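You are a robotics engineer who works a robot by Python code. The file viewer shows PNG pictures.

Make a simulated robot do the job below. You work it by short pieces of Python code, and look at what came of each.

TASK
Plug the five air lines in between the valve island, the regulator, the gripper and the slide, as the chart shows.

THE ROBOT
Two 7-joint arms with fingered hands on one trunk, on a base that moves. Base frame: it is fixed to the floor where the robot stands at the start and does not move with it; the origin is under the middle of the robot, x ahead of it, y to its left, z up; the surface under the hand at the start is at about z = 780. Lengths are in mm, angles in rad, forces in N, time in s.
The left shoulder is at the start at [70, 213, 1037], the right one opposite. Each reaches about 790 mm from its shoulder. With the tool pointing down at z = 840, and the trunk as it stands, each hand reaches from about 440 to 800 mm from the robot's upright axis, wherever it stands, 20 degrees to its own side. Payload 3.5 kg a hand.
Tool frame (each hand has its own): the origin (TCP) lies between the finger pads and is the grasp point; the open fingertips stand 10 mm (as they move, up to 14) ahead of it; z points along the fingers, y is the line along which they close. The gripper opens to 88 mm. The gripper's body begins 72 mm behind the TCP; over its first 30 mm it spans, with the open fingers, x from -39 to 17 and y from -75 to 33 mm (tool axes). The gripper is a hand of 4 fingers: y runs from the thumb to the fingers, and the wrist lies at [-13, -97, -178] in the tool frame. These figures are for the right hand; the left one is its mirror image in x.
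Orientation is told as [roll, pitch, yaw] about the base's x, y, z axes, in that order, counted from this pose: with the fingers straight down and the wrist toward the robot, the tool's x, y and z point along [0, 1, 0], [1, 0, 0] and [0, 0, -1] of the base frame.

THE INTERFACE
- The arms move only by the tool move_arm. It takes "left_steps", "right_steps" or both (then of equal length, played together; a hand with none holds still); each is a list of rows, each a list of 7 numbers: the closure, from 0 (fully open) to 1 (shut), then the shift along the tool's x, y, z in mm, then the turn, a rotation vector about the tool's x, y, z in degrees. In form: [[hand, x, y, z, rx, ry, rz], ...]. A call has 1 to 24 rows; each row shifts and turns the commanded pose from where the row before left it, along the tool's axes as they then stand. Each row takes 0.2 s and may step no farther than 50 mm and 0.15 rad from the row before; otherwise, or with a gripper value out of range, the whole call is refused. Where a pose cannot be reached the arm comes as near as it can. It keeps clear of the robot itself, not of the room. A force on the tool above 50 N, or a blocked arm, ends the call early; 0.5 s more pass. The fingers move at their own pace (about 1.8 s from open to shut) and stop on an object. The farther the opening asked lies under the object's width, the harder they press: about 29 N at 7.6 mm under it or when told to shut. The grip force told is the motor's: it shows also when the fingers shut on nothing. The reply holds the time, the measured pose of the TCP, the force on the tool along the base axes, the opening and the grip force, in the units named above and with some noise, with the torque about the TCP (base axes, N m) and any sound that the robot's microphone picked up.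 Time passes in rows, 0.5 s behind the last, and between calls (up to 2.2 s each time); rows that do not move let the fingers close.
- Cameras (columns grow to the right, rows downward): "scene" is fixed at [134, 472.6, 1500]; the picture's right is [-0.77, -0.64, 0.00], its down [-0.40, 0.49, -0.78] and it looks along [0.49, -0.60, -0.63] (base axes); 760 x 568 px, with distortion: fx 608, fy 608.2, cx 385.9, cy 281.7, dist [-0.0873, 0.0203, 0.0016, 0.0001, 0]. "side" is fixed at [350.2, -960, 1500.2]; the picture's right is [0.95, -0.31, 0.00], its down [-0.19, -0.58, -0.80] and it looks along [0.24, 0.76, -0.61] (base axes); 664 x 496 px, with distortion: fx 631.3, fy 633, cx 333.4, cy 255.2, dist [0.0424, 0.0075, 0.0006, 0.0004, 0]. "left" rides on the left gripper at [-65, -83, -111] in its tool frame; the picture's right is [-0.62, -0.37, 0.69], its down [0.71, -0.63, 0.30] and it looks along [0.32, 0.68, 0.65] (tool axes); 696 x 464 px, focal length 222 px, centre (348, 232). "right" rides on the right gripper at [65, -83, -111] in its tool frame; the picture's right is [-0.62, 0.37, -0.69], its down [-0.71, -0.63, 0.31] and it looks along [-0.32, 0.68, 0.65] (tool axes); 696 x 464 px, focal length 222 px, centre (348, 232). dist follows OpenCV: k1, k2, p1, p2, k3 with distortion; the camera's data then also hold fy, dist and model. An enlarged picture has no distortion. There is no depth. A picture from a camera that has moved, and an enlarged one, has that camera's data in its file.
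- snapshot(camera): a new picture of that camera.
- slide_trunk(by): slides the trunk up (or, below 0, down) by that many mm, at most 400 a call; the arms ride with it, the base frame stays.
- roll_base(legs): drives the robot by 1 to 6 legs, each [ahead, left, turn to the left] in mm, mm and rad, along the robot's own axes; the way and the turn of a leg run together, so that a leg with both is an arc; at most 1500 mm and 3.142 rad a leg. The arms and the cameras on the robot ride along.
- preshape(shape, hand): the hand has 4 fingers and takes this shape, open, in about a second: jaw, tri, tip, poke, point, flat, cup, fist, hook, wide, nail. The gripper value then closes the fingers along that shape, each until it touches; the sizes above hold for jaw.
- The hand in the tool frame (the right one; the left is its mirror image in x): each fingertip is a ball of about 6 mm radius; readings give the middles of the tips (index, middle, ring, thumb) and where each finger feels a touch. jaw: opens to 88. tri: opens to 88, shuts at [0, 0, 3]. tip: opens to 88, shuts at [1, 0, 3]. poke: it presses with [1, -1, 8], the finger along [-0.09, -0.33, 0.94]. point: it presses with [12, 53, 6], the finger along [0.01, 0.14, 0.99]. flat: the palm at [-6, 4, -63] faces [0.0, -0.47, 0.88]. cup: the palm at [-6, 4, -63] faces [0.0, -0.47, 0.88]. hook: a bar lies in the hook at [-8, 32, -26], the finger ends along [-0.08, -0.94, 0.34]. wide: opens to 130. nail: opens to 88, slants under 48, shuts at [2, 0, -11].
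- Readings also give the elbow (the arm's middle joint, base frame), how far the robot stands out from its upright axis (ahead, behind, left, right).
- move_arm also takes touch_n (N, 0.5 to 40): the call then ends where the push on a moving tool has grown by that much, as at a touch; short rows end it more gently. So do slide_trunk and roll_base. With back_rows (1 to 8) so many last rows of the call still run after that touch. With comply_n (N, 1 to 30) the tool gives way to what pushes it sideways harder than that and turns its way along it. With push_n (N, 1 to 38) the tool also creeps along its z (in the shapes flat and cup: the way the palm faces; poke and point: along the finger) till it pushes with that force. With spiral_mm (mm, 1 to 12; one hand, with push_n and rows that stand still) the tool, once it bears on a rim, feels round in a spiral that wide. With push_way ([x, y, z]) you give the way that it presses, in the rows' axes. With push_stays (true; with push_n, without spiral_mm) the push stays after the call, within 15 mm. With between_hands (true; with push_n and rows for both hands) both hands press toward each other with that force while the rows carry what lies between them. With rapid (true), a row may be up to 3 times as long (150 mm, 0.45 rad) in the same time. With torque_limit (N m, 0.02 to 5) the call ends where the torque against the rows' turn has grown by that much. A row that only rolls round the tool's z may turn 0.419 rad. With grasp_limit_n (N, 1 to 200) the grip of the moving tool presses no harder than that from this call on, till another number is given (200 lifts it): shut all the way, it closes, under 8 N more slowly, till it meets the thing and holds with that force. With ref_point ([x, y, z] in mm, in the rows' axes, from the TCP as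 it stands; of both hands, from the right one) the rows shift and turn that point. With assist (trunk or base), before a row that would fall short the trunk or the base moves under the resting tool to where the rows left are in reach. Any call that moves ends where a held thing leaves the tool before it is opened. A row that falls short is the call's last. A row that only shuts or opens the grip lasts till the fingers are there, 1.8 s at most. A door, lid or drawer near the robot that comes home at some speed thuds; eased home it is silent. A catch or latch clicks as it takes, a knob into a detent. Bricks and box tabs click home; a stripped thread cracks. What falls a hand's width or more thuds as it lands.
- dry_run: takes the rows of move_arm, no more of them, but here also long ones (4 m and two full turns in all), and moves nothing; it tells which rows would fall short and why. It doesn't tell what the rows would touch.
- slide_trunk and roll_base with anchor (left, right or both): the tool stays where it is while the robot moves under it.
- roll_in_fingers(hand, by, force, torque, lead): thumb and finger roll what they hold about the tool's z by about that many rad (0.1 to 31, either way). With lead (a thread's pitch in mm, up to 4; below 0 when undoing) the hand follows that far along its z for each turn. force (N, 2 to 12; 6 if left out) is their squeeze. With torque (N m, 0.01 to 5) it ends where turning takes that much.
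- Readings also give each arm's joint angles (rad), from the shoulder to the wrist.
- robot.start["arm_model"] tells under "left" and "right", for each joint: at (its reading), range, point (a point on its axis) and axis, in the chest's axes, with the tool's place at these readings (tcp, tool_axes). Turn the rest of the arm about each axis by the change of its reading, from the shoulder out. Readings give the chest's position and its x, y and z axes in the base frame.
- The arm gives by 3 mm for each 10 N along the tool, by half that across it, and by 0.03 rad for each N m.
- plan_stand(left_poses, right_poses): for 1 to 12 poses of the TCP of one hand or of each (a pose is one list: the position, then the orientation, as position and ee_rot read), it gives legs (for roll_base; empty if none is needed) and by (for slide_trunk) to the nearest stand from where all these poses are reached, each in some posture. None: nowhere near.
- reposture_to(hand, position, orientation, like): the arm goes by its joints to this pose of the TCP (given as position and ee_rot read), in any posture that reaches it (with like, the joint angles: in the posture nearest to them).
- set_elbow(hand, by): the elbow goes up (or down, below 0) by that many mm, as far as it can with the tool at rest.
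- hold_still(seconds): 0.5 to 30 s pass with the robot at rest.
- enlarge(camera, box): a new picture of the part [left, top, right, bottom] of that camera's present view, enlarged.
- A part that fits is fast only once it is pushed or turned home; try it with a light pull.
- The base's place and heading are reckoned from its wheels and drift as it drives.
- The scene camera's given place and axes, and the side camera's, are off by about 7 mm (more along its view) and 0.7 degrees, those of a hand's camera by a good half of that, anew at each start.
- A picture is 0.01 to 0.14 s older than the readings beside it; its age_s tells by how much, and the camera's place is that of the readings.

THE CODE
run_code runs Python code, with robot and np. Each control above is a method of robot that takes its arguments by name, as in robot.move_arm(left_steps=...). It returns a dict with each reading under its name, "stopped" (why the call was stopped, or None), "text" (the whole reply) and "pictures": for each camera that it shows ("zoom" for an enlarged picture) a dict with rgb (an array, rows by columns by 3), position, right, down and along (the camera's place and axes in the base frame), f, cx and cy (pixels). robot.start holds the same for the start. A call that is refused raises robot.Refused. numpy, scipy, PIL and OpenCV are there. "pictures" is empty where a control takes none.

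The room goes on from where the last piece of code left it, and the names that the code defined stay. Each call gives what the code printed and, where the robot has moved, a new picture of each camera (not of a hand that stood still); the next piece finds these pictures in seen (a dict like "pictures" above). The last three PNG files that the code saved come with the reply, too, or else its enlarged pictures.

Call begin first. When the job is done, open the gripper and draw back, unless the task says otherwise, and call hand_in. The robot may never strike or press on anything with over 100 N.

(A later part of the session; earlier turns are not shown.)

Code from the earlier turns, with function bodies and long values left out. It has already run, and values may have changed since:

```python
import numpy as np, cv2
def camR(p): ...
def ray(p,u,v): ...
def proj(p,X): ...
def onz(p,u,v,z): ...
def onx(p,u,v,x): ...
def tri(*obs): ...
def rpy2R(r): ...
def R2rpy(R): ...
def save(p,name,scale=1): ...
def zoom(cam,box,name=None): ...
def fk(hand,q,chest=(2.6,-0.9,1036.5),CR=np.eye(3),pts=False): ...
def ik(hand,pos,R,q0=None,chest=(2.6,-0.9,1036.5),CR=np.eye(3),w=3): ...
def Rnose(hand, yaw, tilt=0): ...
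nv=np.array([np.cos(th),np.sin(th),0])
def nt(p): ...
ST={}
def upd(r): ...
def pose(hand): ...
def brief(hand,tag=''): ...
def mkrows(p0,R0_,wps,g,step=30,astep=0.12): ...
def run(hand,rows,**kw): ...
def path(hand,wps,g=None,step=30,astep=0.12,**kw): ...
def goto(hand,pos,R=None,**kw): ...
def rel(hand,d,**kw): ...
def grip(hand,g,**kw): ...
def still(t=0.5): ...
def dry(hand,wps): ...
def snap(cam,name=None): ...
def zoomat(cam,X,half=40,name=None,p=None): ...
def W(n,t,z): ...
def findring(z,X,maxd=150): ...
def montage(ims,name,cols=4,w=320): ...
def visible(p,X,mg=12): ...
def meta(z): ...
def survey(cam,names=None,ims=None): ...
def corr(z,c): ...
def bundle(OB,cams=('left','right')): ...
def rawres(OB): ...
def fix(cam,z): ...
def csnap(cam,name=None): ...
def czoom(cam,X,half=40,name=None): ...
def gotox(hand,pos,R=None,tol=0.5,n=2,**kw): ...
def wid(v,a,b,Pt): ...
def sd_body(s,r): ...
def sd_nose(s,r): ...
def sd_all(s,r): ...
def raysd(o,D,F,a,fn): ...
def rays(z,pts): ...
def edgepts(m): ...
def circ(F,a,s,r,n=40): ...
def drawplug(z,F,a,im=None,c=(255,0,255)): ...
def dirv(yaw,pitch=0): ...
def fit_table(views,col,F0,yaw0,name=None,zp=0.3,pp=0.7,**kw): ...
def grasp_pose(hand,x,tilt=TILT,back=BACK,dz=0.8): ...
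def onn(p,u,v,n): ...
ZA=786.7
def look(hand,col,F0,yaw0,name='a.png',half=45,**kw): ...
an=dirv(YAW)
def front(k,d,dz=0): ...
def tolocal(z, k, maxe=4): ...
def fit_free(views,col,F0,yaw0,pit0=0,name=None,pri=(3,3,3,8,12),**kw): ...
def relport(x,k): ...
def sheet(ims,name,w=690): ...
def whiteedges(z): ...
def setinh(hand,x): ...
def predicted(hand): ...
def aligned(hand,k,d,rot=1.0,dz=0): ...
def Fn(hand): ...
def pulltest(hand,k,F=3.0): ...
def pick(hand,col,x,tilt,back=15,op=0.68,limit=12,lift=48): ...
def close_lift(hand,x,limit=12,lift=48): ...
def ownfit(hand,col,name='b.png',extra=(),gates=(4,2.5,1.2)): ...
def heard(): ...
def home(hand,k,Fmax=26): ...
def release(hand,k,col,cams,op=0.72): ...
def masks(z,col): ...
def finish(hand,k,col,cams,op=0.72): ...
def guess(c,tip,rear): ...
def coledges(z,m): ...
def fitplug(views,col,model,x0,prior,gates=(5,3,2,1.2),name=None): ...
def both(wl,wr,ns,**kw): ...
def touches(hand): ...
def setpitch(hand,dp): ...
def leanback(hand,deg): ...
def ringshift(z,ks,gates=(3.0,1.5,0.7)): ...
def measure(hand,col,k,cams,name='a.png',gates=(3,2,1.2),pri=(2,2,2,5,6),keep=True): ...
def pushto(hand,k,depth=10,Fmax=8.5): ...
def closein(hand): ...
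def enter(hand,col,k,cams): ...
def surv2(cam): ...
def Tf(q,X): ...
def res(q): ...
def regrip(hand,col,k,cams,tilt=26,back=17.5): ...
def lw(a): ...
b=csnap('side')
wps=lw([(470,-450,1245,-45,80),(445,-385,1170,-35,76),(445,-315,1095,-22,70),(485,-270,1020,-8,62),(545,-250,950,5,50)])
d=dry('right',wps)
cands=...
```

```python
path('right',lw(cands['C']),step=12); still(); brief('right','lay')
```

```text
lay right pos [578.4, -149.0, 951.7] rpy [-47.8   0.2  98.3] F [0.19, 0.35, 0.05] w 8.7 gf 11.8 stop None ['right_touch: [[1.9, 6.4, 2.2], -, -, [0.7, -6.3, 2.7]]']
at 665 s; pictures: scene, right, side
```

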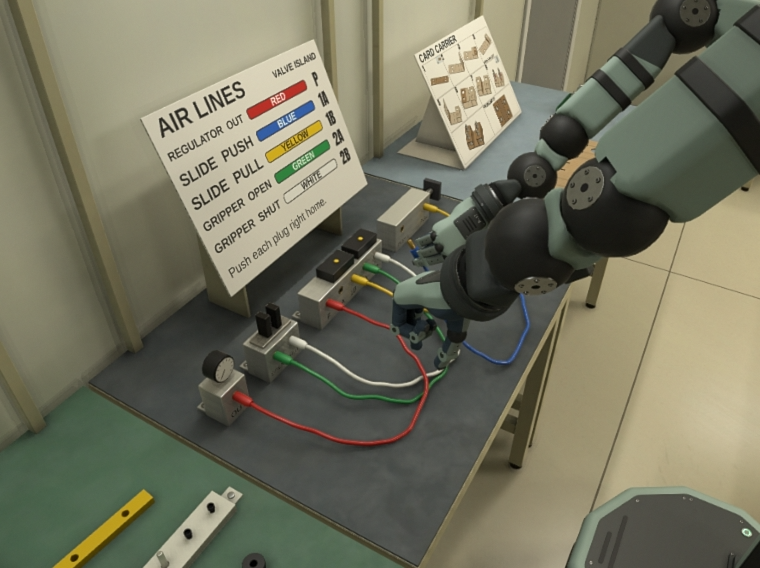

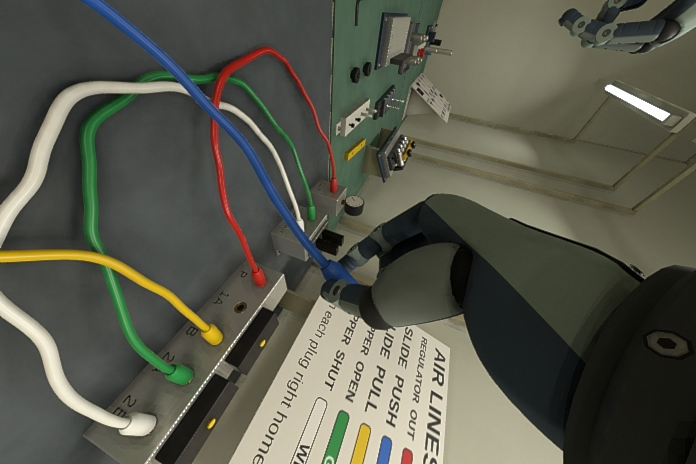

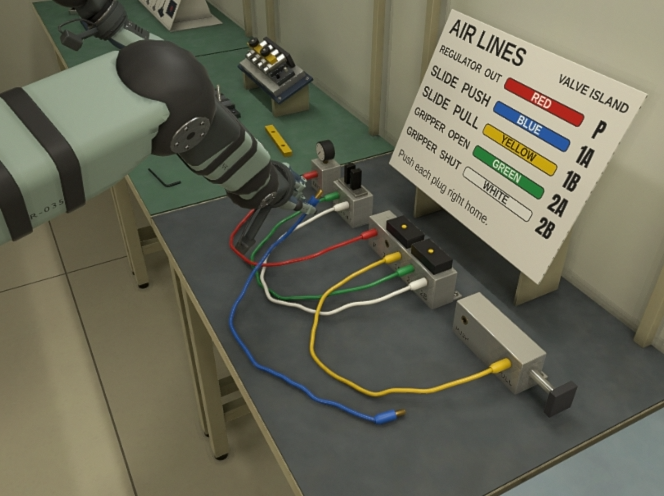

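```python
upd(robot.roll_base(legs=[[165,0,0]],anchor='right')); print(ST['stopped'],ST['robot x, y, heading']); brief('right','fwd')
upd(robot.slide_trunk(by=-(ST['chest position'][2]-1130),anchor='right')); print(ST['stopped'],ST['chest position']); brief('right','down'); brief('left','left')
print(ST['right_joint angles'])
```

```text
None [157.3, -349.8, 0.17]
fwd right pos [578.0, -149.2, 952.0] rpy [-47.8   0.1  98.3] F [0.5, 0.2, -0.7] w 9.5 gf 11.8 stop None ['right_touch: [[2.2, 7.0, 2.9], -, -, [0.3, -5.9, 2.7]]']
None [157.0, -349.4, 1130.5]
down right pos [576.6, -149.4, 953.7] rpy [-47.8   0.   98.1] F [-0.4, -0.5, -0.2] w 8.9 gf 12.3 stop None ['right_touch: [[0.6, 7.1, 3.1], -, -, [1.1, -5.8, 2.8]]']
left left pos [547.3, 125.7, 954.7] rpy [  4.9   0.2 -10.1] F [0.5, -0.4, 0.4] w 18.6 gf 0.1 stop None ['right_touch: [[0.6, 7.1, 3.1], -, -, [1.1, -5.8, 2.8]]']
[2.239, -0.098, 0.972, 2.044, 0.431, 0.641, -1.382]
at 671 s; pictures: scene, left, side
```

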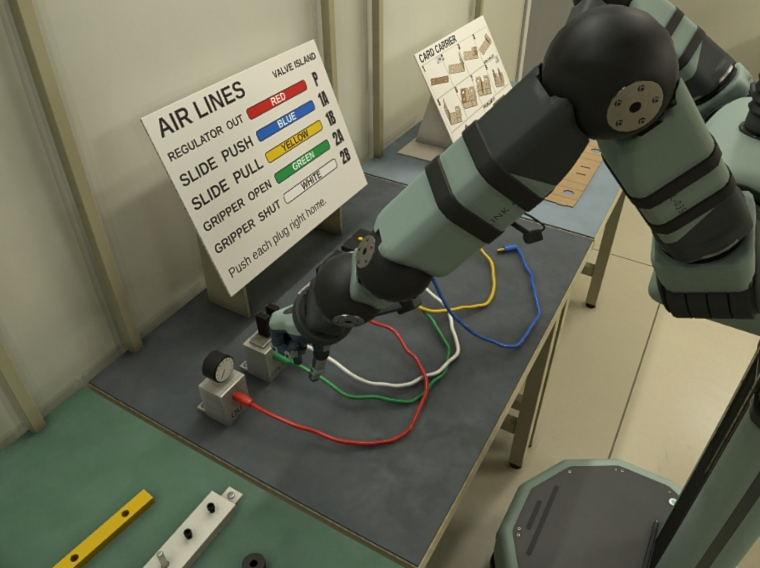

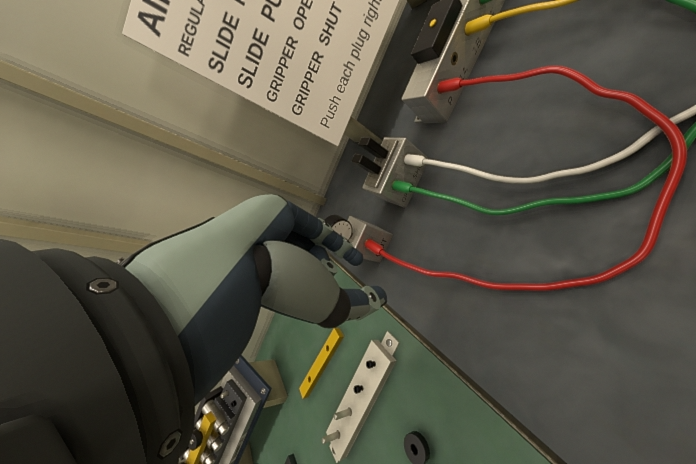

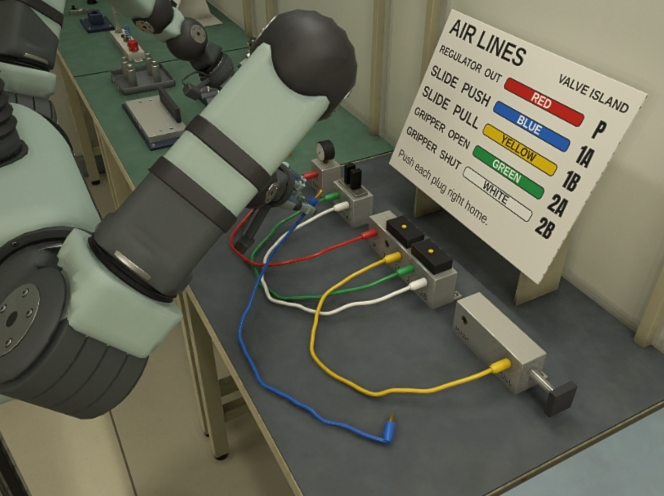

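```python
wps=lw([(585,-247,905,10,40),(612,-245,860,10,32)]); print(dry('right',wps))
path('right',wps,step=10); still(); brief('right','lane')
print(ownfit('right','blue','b.png'))
print(relport(predicted('right'),'1A'))
c=csnap('right','a.png')
```

```text
every row is in reach
right fingertips at the last pose, as now bent (base frame): [[645.0, -125.0, 856.0], [627.0, -140.0, 904.0], [635.0, -141.0, 916.0], [647.0, -145.0, 856.0]]
lane right pos [645.6, -135.5, 859.3] rpy [-32.    0.1 100. ] F [-0.21, 0.07, -0.36] w 8.7 gf 11.4 stop None ['right_touch: [[1.5, 7.7, 3.3], -, -, [1.1, -6.2, 2.5]]']
own fit [ 0.463 -0.146  0.306  0.082 -0.019] [53] yaw,pitch [ 8.904 30.501] (array([-16.077,  -0.999,   3.481]), array([-0.999, -0.018,  0.027]))
[ 661.011 -133.775  864.877    8.904   30.501]
[-56.688   1.521  48.672]
at 675 s; pictures: scene, right, side, b.png, a.png
```

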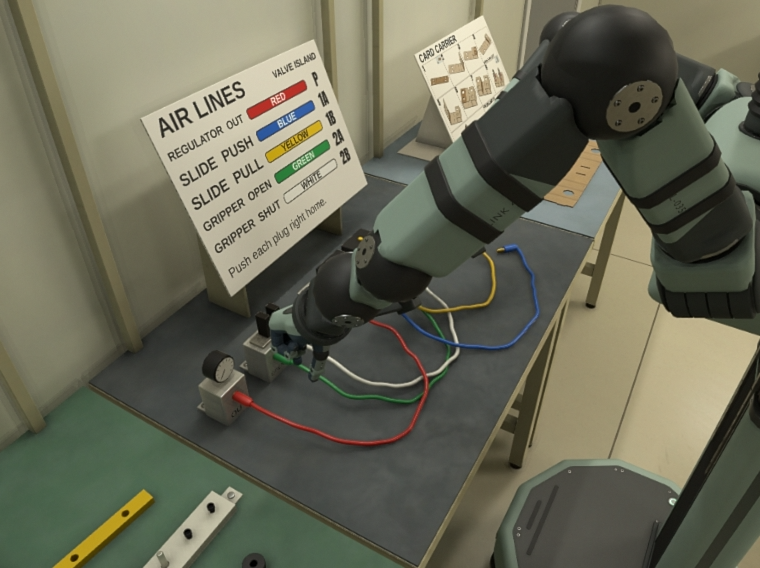

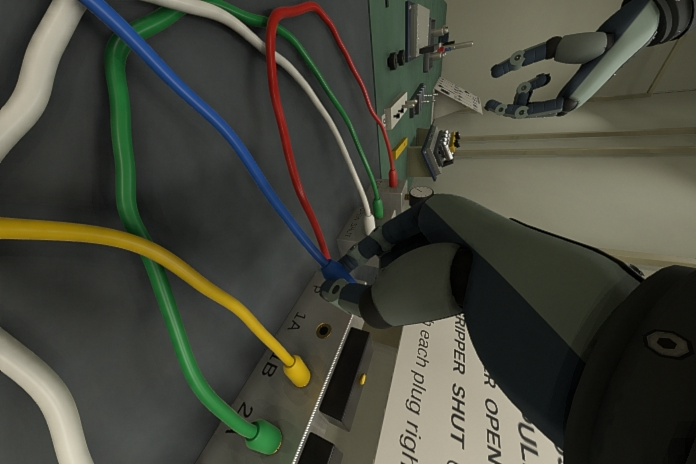

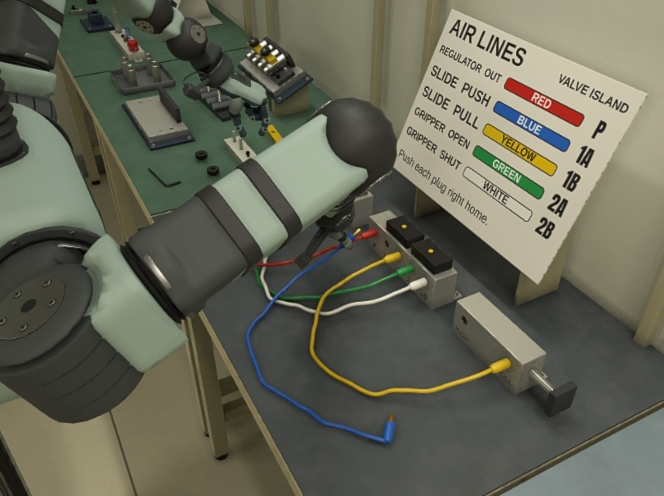

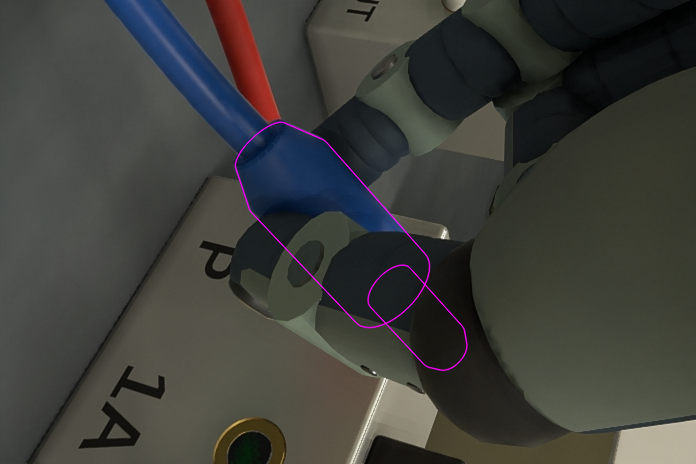

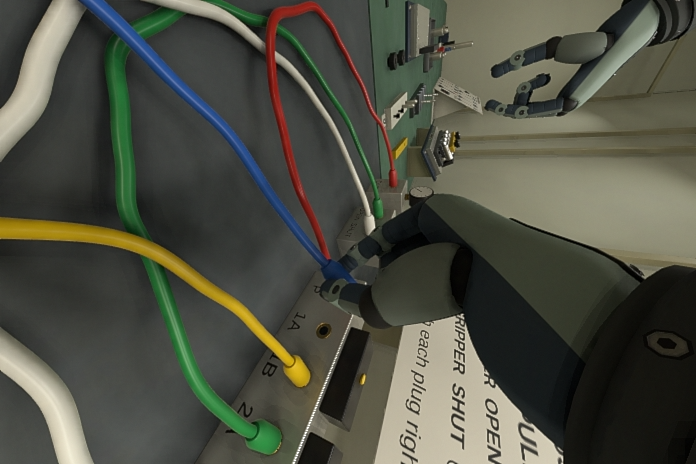

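```python
R=Rnose('right',10,33)
goto('right',W(612,-241,808),R,step=8,touch_n=4); brief('right','near')
goto('right',W(612,-241,788.5),R,step=2,touch_n=3.5); still(); brief('right','touch'); print(Fn('right'))
setpitch('right',-20)
print(ownfit('right','blue','b.png'))
```

```text
near right pos [644.8, -130.3, 808.1] rpy [-32.8  -0.3 100. ] F [-0.5, -0.1, -0.5] w 8.7 gf 11.6 stop None ['right_touch: [[1.9, 7.5, 2.3], -, -, [1.1, -5.6, 2.5]]']
STOPPED stopped in row 10 (right hand): the force on the tool changed by as much as was asked; the commanded pose now lies on the row's line, as far along as the tool got
touch right pos [644.0, -130.8, 791.1] rpy [-33.1   0.1  99.9] F [-0.13, 0.16, 1.19] w 8.7 gf 12.0 stop None ['right_touch: [[1.3, 7.0, 2.5], -, -, [-0.7, -5.5, 2.9]]']
[-0.101  0.18   1.19 ]
own fit [-0.258  0.073 -0.141 -0.228  0.005] [41] yaw,pitch [ 9.174 24.684] (array([-16.169,  -0.839,   5.268]), array([-0.989, -0.013,  0.147]))
[ 660.318 -128.788  795.523    9.174   24.684]
at 681 s; pictures: scene, right, side, b.png
```

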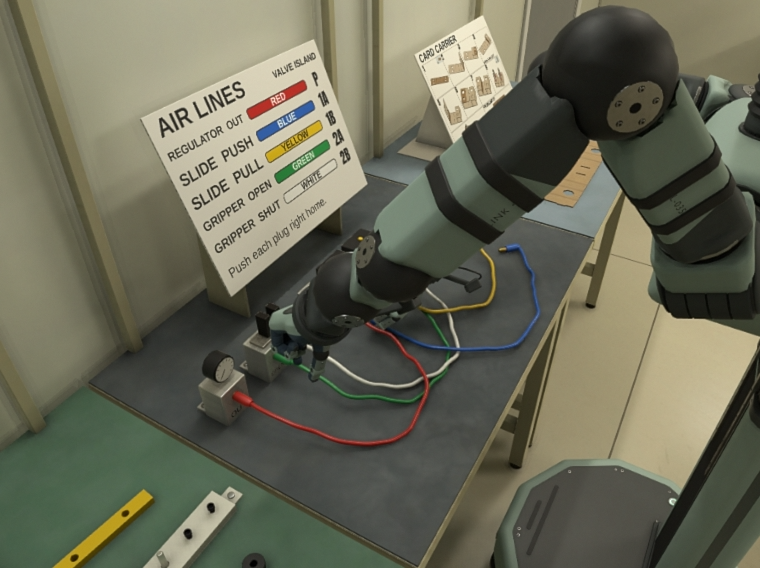

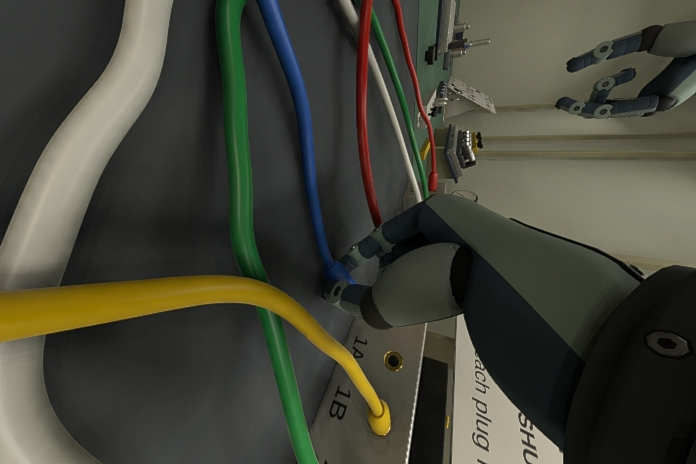

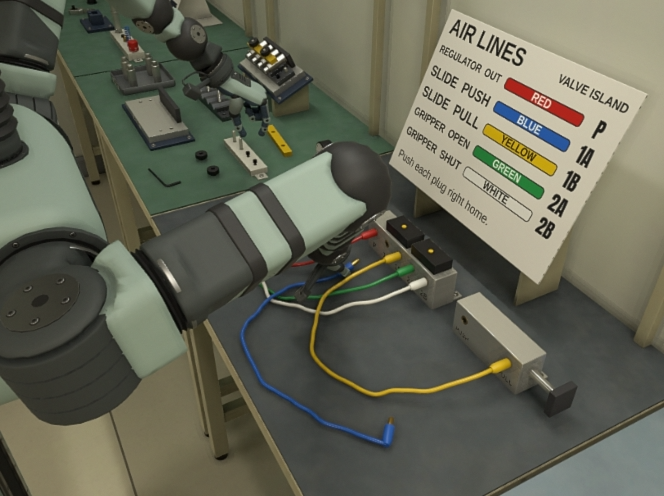

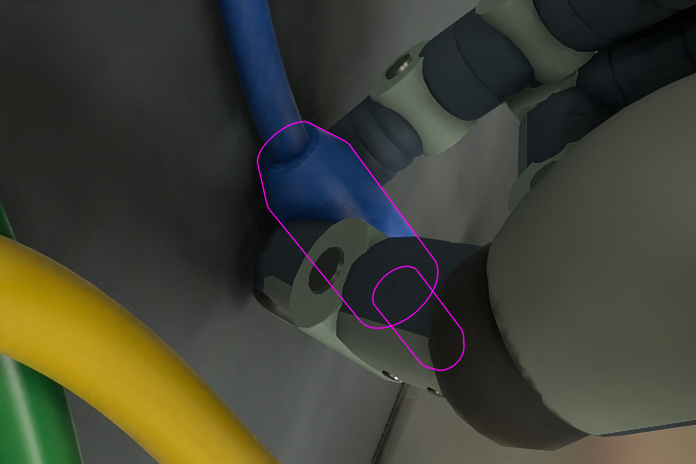

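```python
x0=predicted('right')
grip('right',0.70); still()
rel('right',np.array([0,0,45.]),step=8); still()
x=look('right','blue',np.r_[x0[:2]+2*nv[:2],ZA],10,'a.png'); print(x,nt(x[:3]))
```

```text
blue F [ 662.773 -122.436  786.637] nt [ 631.443 -235.666  786.637] yaw 10.5 pitch 0.0 good [190]
[ 662.773 -122.436  786.637   10.522    0.035] [ 631.443 -235.666  786.637]
at 685 s; pictures: scene, right, side, a.png
```

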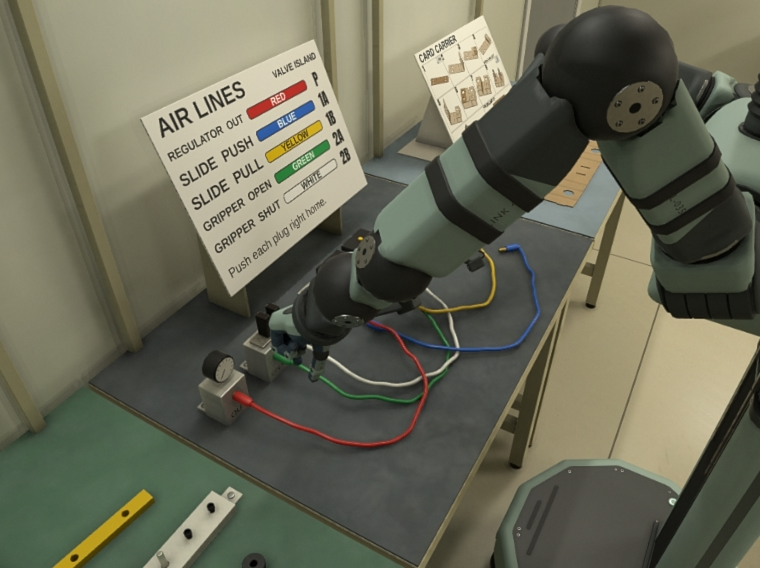

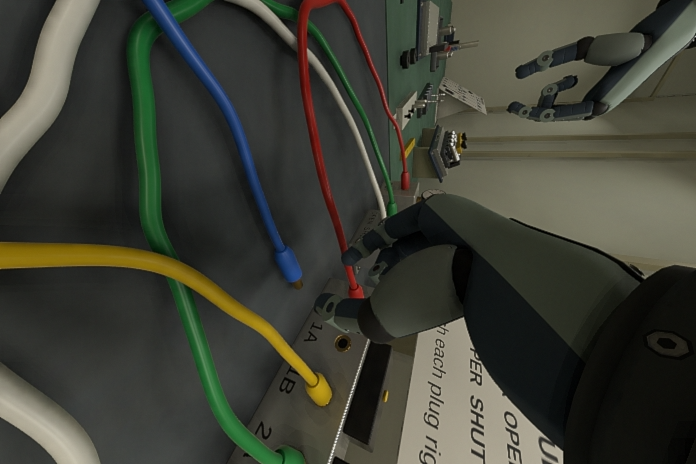

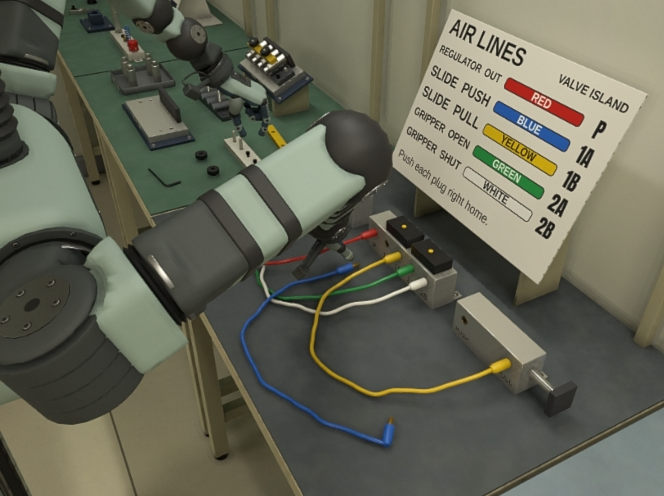

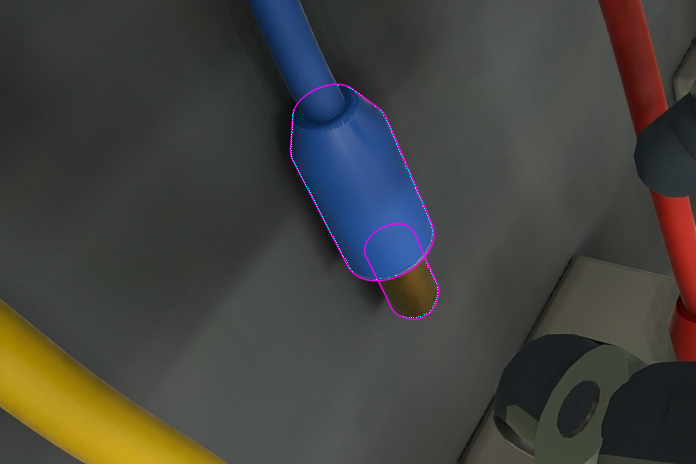

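```python
x1=pick('right','blue',x,32,back=16,op=0.71,lift=40); print(x1)
brief('right','picked')
```

```text
blue F [ 661.874 -122.504  786.447] nt [ 630.546 -235.576  786.447] yaw 10.4 pitch 0.1 good [157]
STOPPED stopped in row 7 (right hand): the force on the tool changed by as much as was asked; the commanded pose now lies on the row's line, as far along as the tool got
down right pos [643.7, -126.5, 789.9] rpy [-31.5   0.  100.6] F [0.6, 0.6, 1.4] w 27.9 gf 0.2 stop stopped in row 7 (right hand): the force on the tool changed by as much as was asked; the commanded pose now lies on the row's line, as far along as the tool got []
aim [ 644.576 -125.693  788.97 ]
[ 661.874 -122.504  786.447   10.445    0.075]
picked right pos [643.7, -126.5, 789.9] rpy [-31.5   0.  100.6] F [0.6, 0.6, 1.4] w 27.9 gf 0.2 stop stopped in row 7 (right hand): the force on the tool changed by as much as was asked; the commanded pose now lies on the row's line, as far along as the tool got []
at 690 s; pictures: scene, right, side, a.png
```

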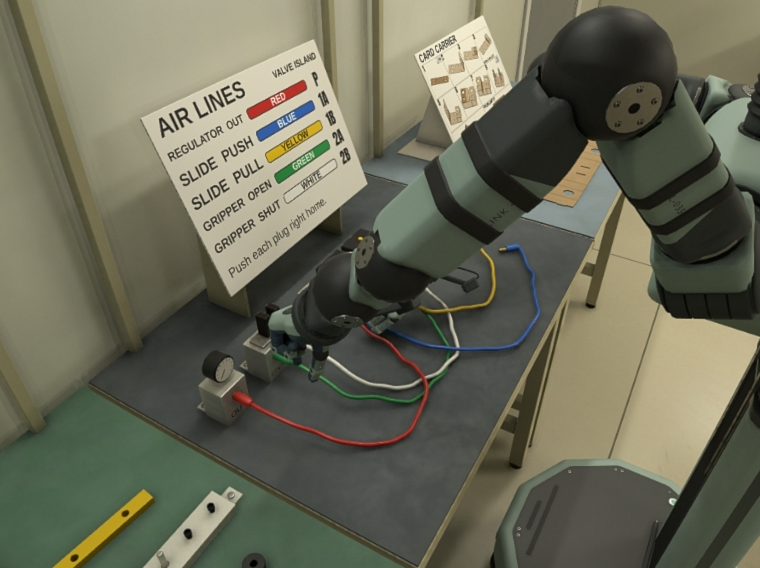

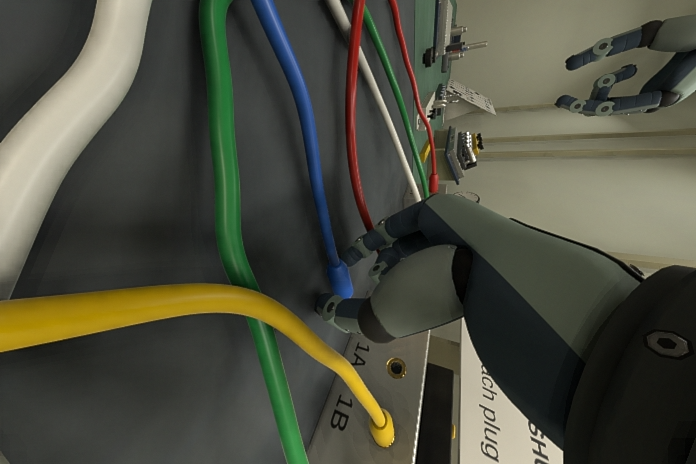

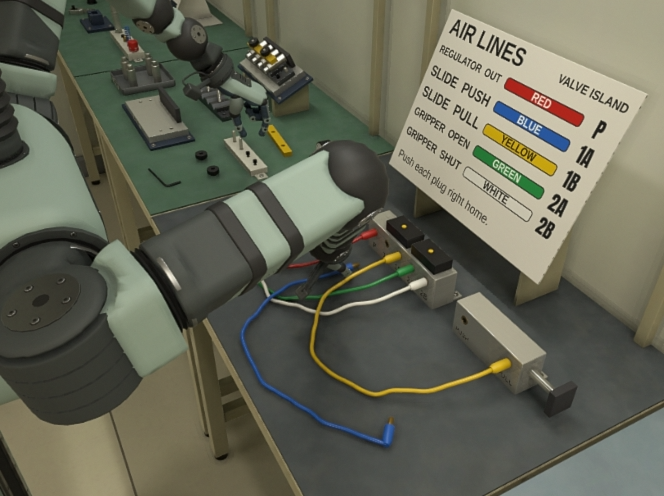

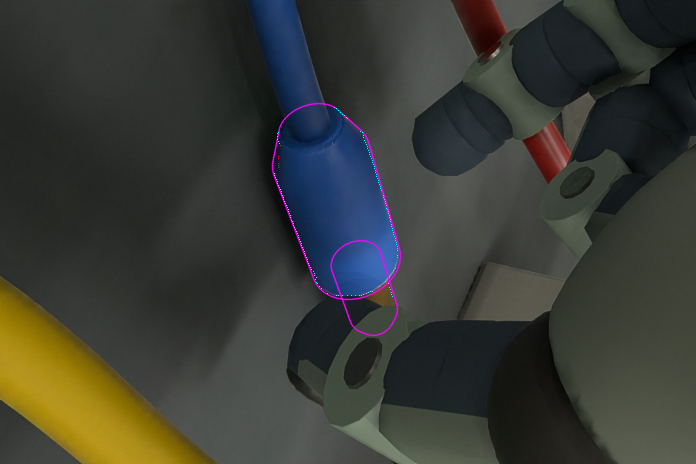

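```python
close_lift('right',x1,limit=12,lift=40)
print(ownfit('right','blue','b.png'))
wl=[(W(620,-30,890),Rnose('left',18,26))]
print(dry('left',wl)); path('left',wl,step=20,touch_n=6); brief('left','watch')
print(relport(predicted('right'),'1A'))
```

```text
shut right pos [644.2, -125.0, 791.1] rpy [-31.9  -0.3 100.5] F [-0.07, 0.79, 3.46] w 4.3 gf 12.3 stop None ['right_touch: [[0.9, 8.1, 5.1], -, -, [-0.3, -6.0, 2.6]]']
in hand (array([-12.68 ,  -1.   ,  13.373]), array([-0.85 , -0.001,  0.528]))
lifted right pos [643.2, -127.1, 831.4] rpy [-31.9  -0.3 100.5] F [-0.07, -0.03, -0.21] w 4.3 gf 5.7 stop None ['right_touch: [[0.0, 7.1, 3.1], -, -, [-0.3, -5.9, 3.1]]']
own fit [-1.257  0.021 -0.008 -0.063  0.004] [46] yaw,pitch [10.659  3.637] (array([-14.451,  -0.913,  12.477]), array([-0.881,  0.003,  0.473]))
[ 661.907 -124.544  828.424   10.659    3.637]
every row is in reach
left fingertips at the last pose, as now bent (base frame): [[623.0, 62.0, 887.0], [604.0, 77.0, 929.0], [613.0, 83.0, 941.0], [612.0, 94.0, 888.0]]
watch left pos [613.9, 76.8, 889.5] rpy [ 26.2  -0.3 -71.7] F [0.1, -0.1, 0.1] w 18.6 gf 0.0 stop None ['right_touch: [[0.3, 7.5, 3.7], -, -, [-0.2, -6.4, 3.5]]']
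[-51.997  10.983   5.235]
at 700 s; pictures: scene, right, left, side, b.png
```

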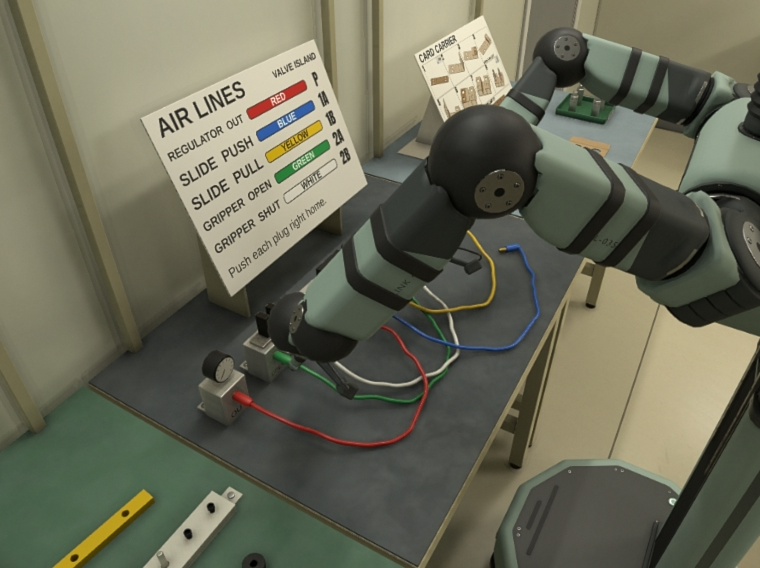

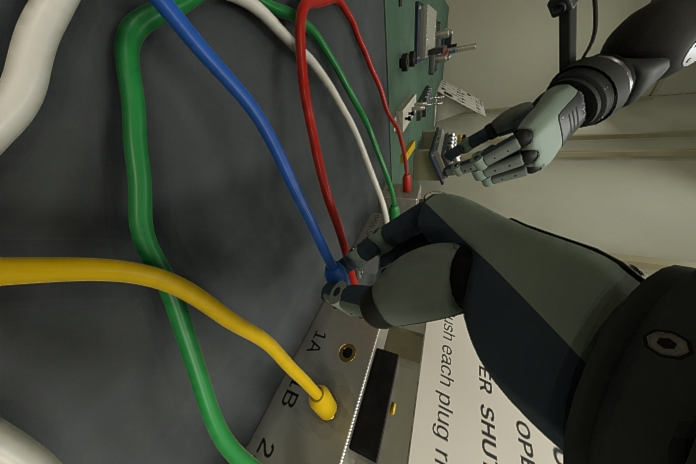

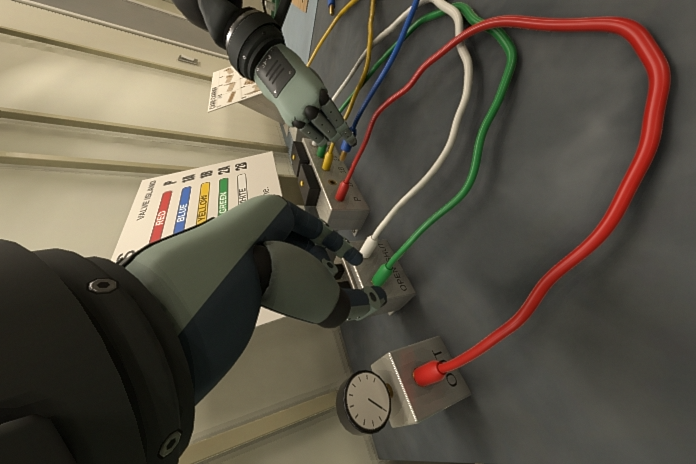

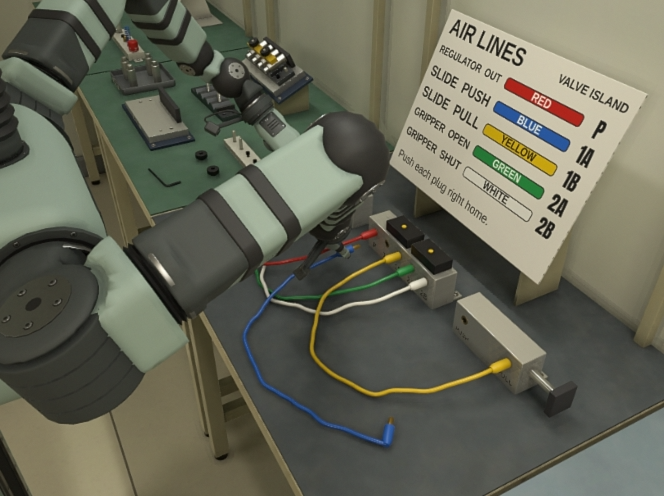

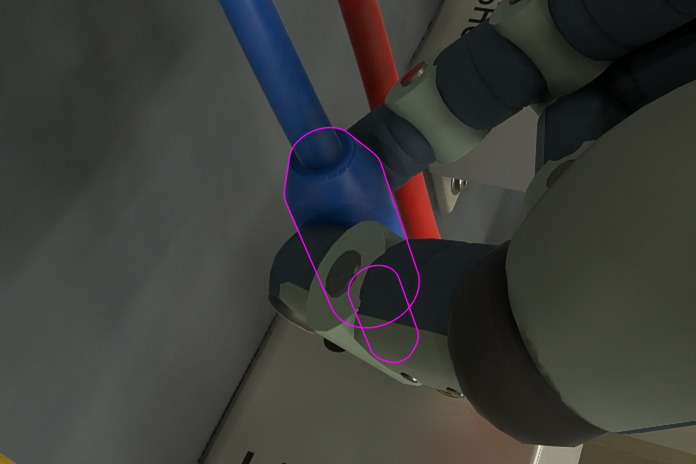

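```python
still(); brief('right','now'); print(ST['right_fingertips'])
x=measure('right','blue','1A',['right','left'],name='a.png'); print(relport(x,'1A'),x)
```

```text
now right pos [643.2, -127.0, 831.3] rpy [-31.9  -0.3 100.5] F [-0.13, 0.1, -0.28] w 4.3 gf 5.0 stop None ['right_touch: [[-0.2, 6.6, 4.0], -, -, [-0.2, -6.5, 2.5]]']
[[-0.1, 9.3, 3.0], [-6.7, -2.5, -49.0], [-20.8, -4.2, -53.8], [0.0, -11.4, 2.6]]
1 right ring shift [ 0.186 -1.63 ]; left ring shift [-1.083  1.304]; 
 1A tip rel [-49.914  15.115   4.724] yaw 1.0 pitch 6.2 [41, 57] | predicted [-52.096  11.001   5.235]
[-49.914  15.115   4.724] [ 663.421 -120.052  827.11    10.838    6.245]
at 700 s; pictures: scene, side, a.png
```

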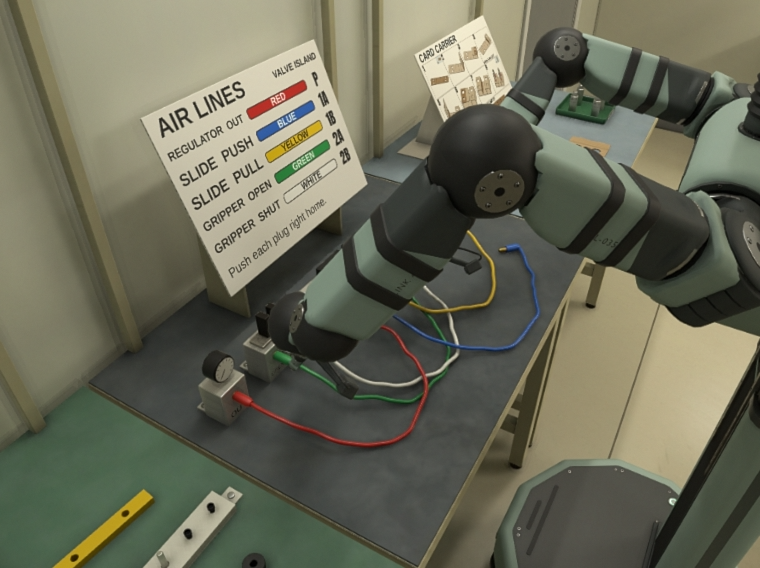

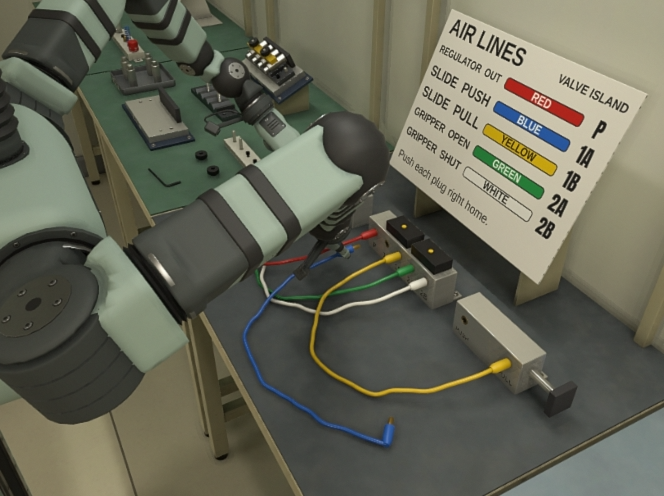

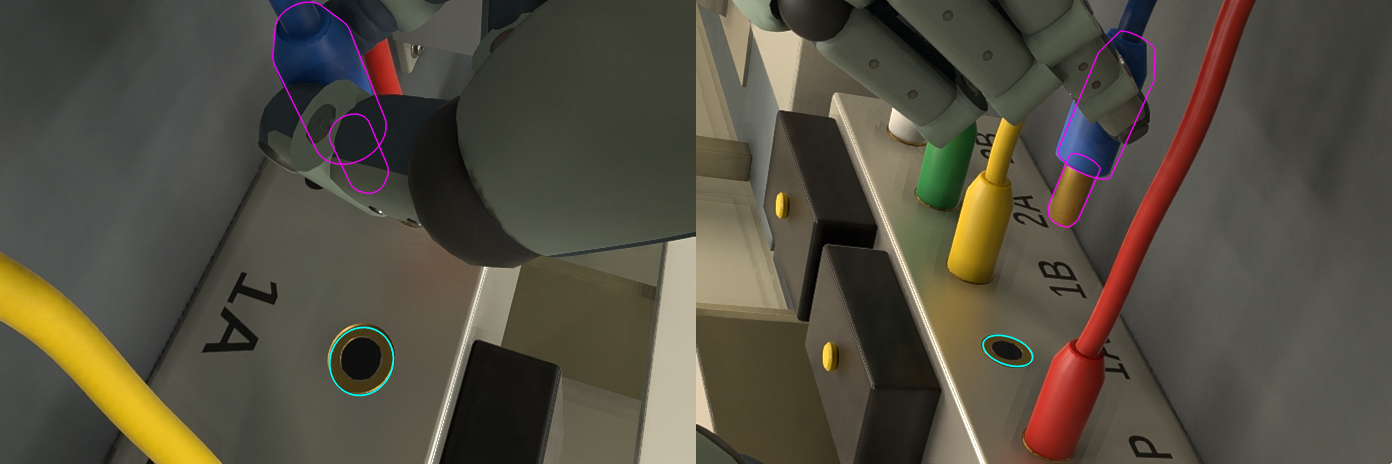

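```python
run('right',[[1.0,0,0,0,0,0,0]]*3,grasp_limit_n=14); brief('right','reshut')
P,R=aligned('right','1A',30); print(nt(P),np.degrees(np.arcsin(-R[:,2]@an)))
goto('right',P,R,step=4,astep=0.04,touch_n=4); still()
x=measure('right','blue','1A',['right','left'],name='a.png'); brief('right','d30')
```

```text
reshut right pos [643.2, -127.1, 831.3] rpy [-31.9  -0.3 100.5] F [-0.06, 0.15, -0.02] w 3.6 gf 5.9 stop None ['right_touch: [[0.3, 6.9, 4.4], -, -, [-0.1, -5.7, 2.7]]']
[ 631.683 -251.306  830.537] -25.612504692888955
1 right ring shift [0.518 0.205]; left ring shift [-0.724  1.468]; 
 1A tip rel [-30.269  -0.468  -1.405] yaw 3.8 pitch -1.1 [32, 56] | predicted [-29.893   0.158  -2.606]
d30 right pos [665.8, -137.7, 827.8] rpy [-25.8  -0.1  99.6] F [0.09, 0.01, -0.47] w 3.6 gf 6.2 stop None ['right_touch: [[0.0, 7.3, 4.1], -, -, [-0.4, -6.6, 3.4]]']
at 703 s; pictures: scene, right, side, a.png
```

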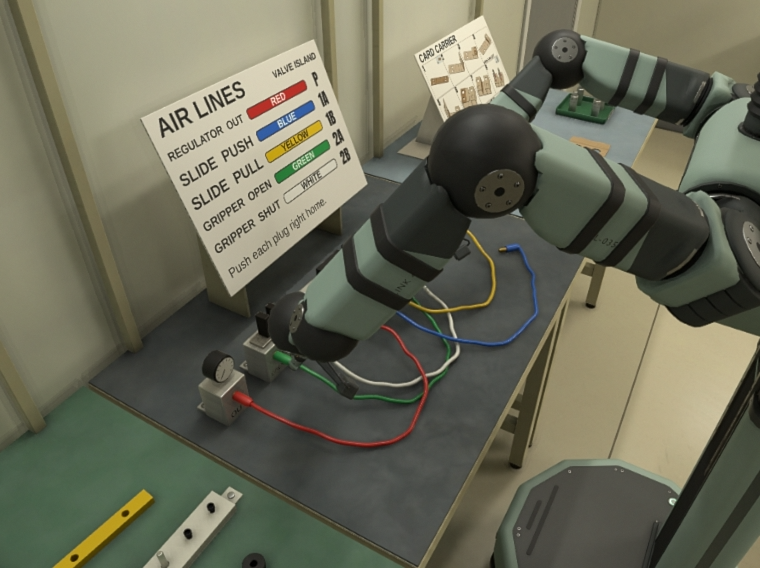

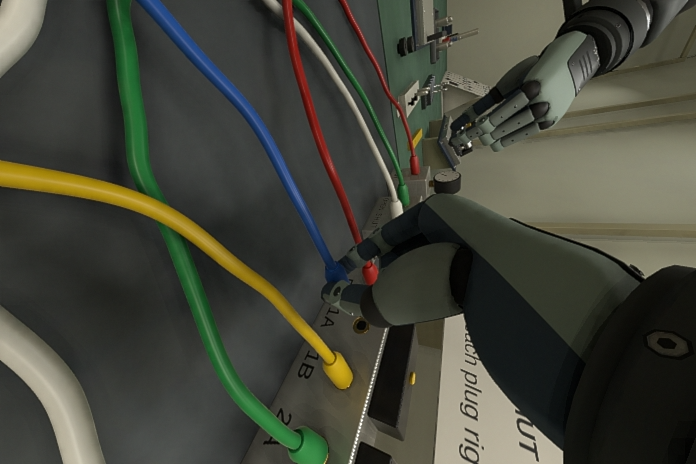

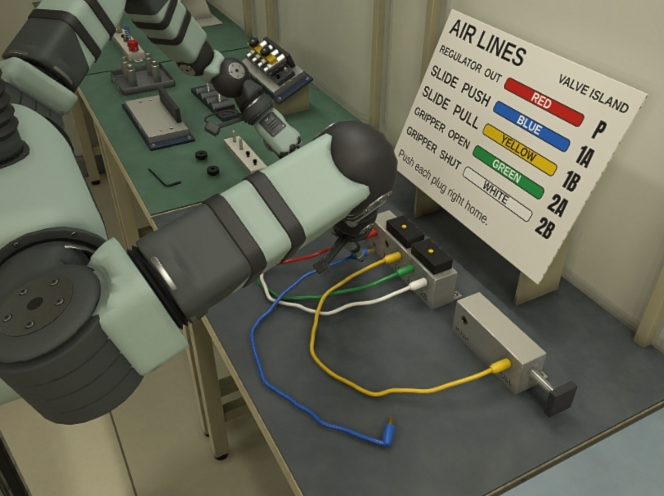

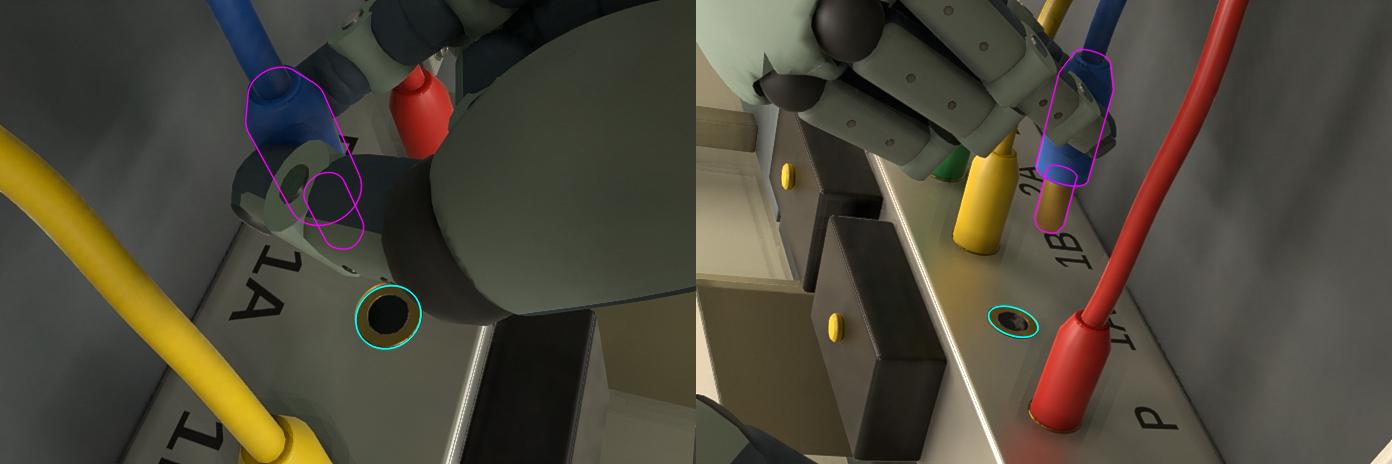

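```python
print(enter('right','blue','1A',['right','left'])); brief('right','entered'); print(Fn('right'))
```

```text
1 right ring shift [-0.28   1.232]; left ring shift [-0.372  0.963]; 
 1A tip rel [-15.464   0.557   1.   ] yaw -0.9 pitch -0.5 [41, 56] | predicted [-15.404   2.236   1.555]
far right pos [679.4, -130.0, 830.3] rpy [-26.6   0.   95.6] F [-0.04, -0.27, -0.01] w 3.6 gf 6.0 stop None ['right_touch: [[-0.3, 7.2, 3.6], -, -, [0.3, -6.2, 3.4]]']
0 right ring shift None; left ring shift [-1.109  1.313]; 
 1A tip rel [-5.672 -1.079 -0.938] yaw -1.0 pitch -0.0 [32, 34] | predicted [-4.96  -2.084 -1.301]
STOPPED stopped in row 7 (right hand): the force on the tool changed by as much as was asked; the commanded pose now lies on the row's line, as far along as the tool got
in right pos [700.1, -127.8, 829.6] rpy [-26.6  -0.1  95.5] F [-0.7, -0.3, -0.5] w 2.6 gf 12.3 stop stopped in row 7 (right hand): the force on the tool changed by as much as was asked; the commanded pose now lies on the row's line, as far along as the tool got ['right_touch: [[1.1, 6.5, 4.3], -, -, [0.5, -6.0, 3.3]]']
[4.6   0.158 0.701] [-0.741 -0.176 -0.5  ]
0 right ring shift None; left ring shift [-1.109  1.313]; 
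 1A tip rel [ 3.599 -0.009  0.461] yaw -1.4 pitch 0.1 [39, 14] | predicted [4.6   0.158 0.701]
[ 3.599 -0.009  0.461]
entered right pos [700.1, -127.8, 829.6] rpy [-26.6  -0.1  95.5] F [-0.7, -0.3, -0.5] w 2.6 gf 12.3 stop stopped in row 7 (right hand): the force on the tool changed by as much as was asked; the commanded pose now lies on the row's line, as far along as the tool got ['right_touch: [[1.1, 6.5, 4.3], -, -, [0.5, -6.0, 3.3]]']
[-0.741 -0.176 -0.5  ]
at 710 s; pictures: scene, right, side, c.png, b.png, a.png
```

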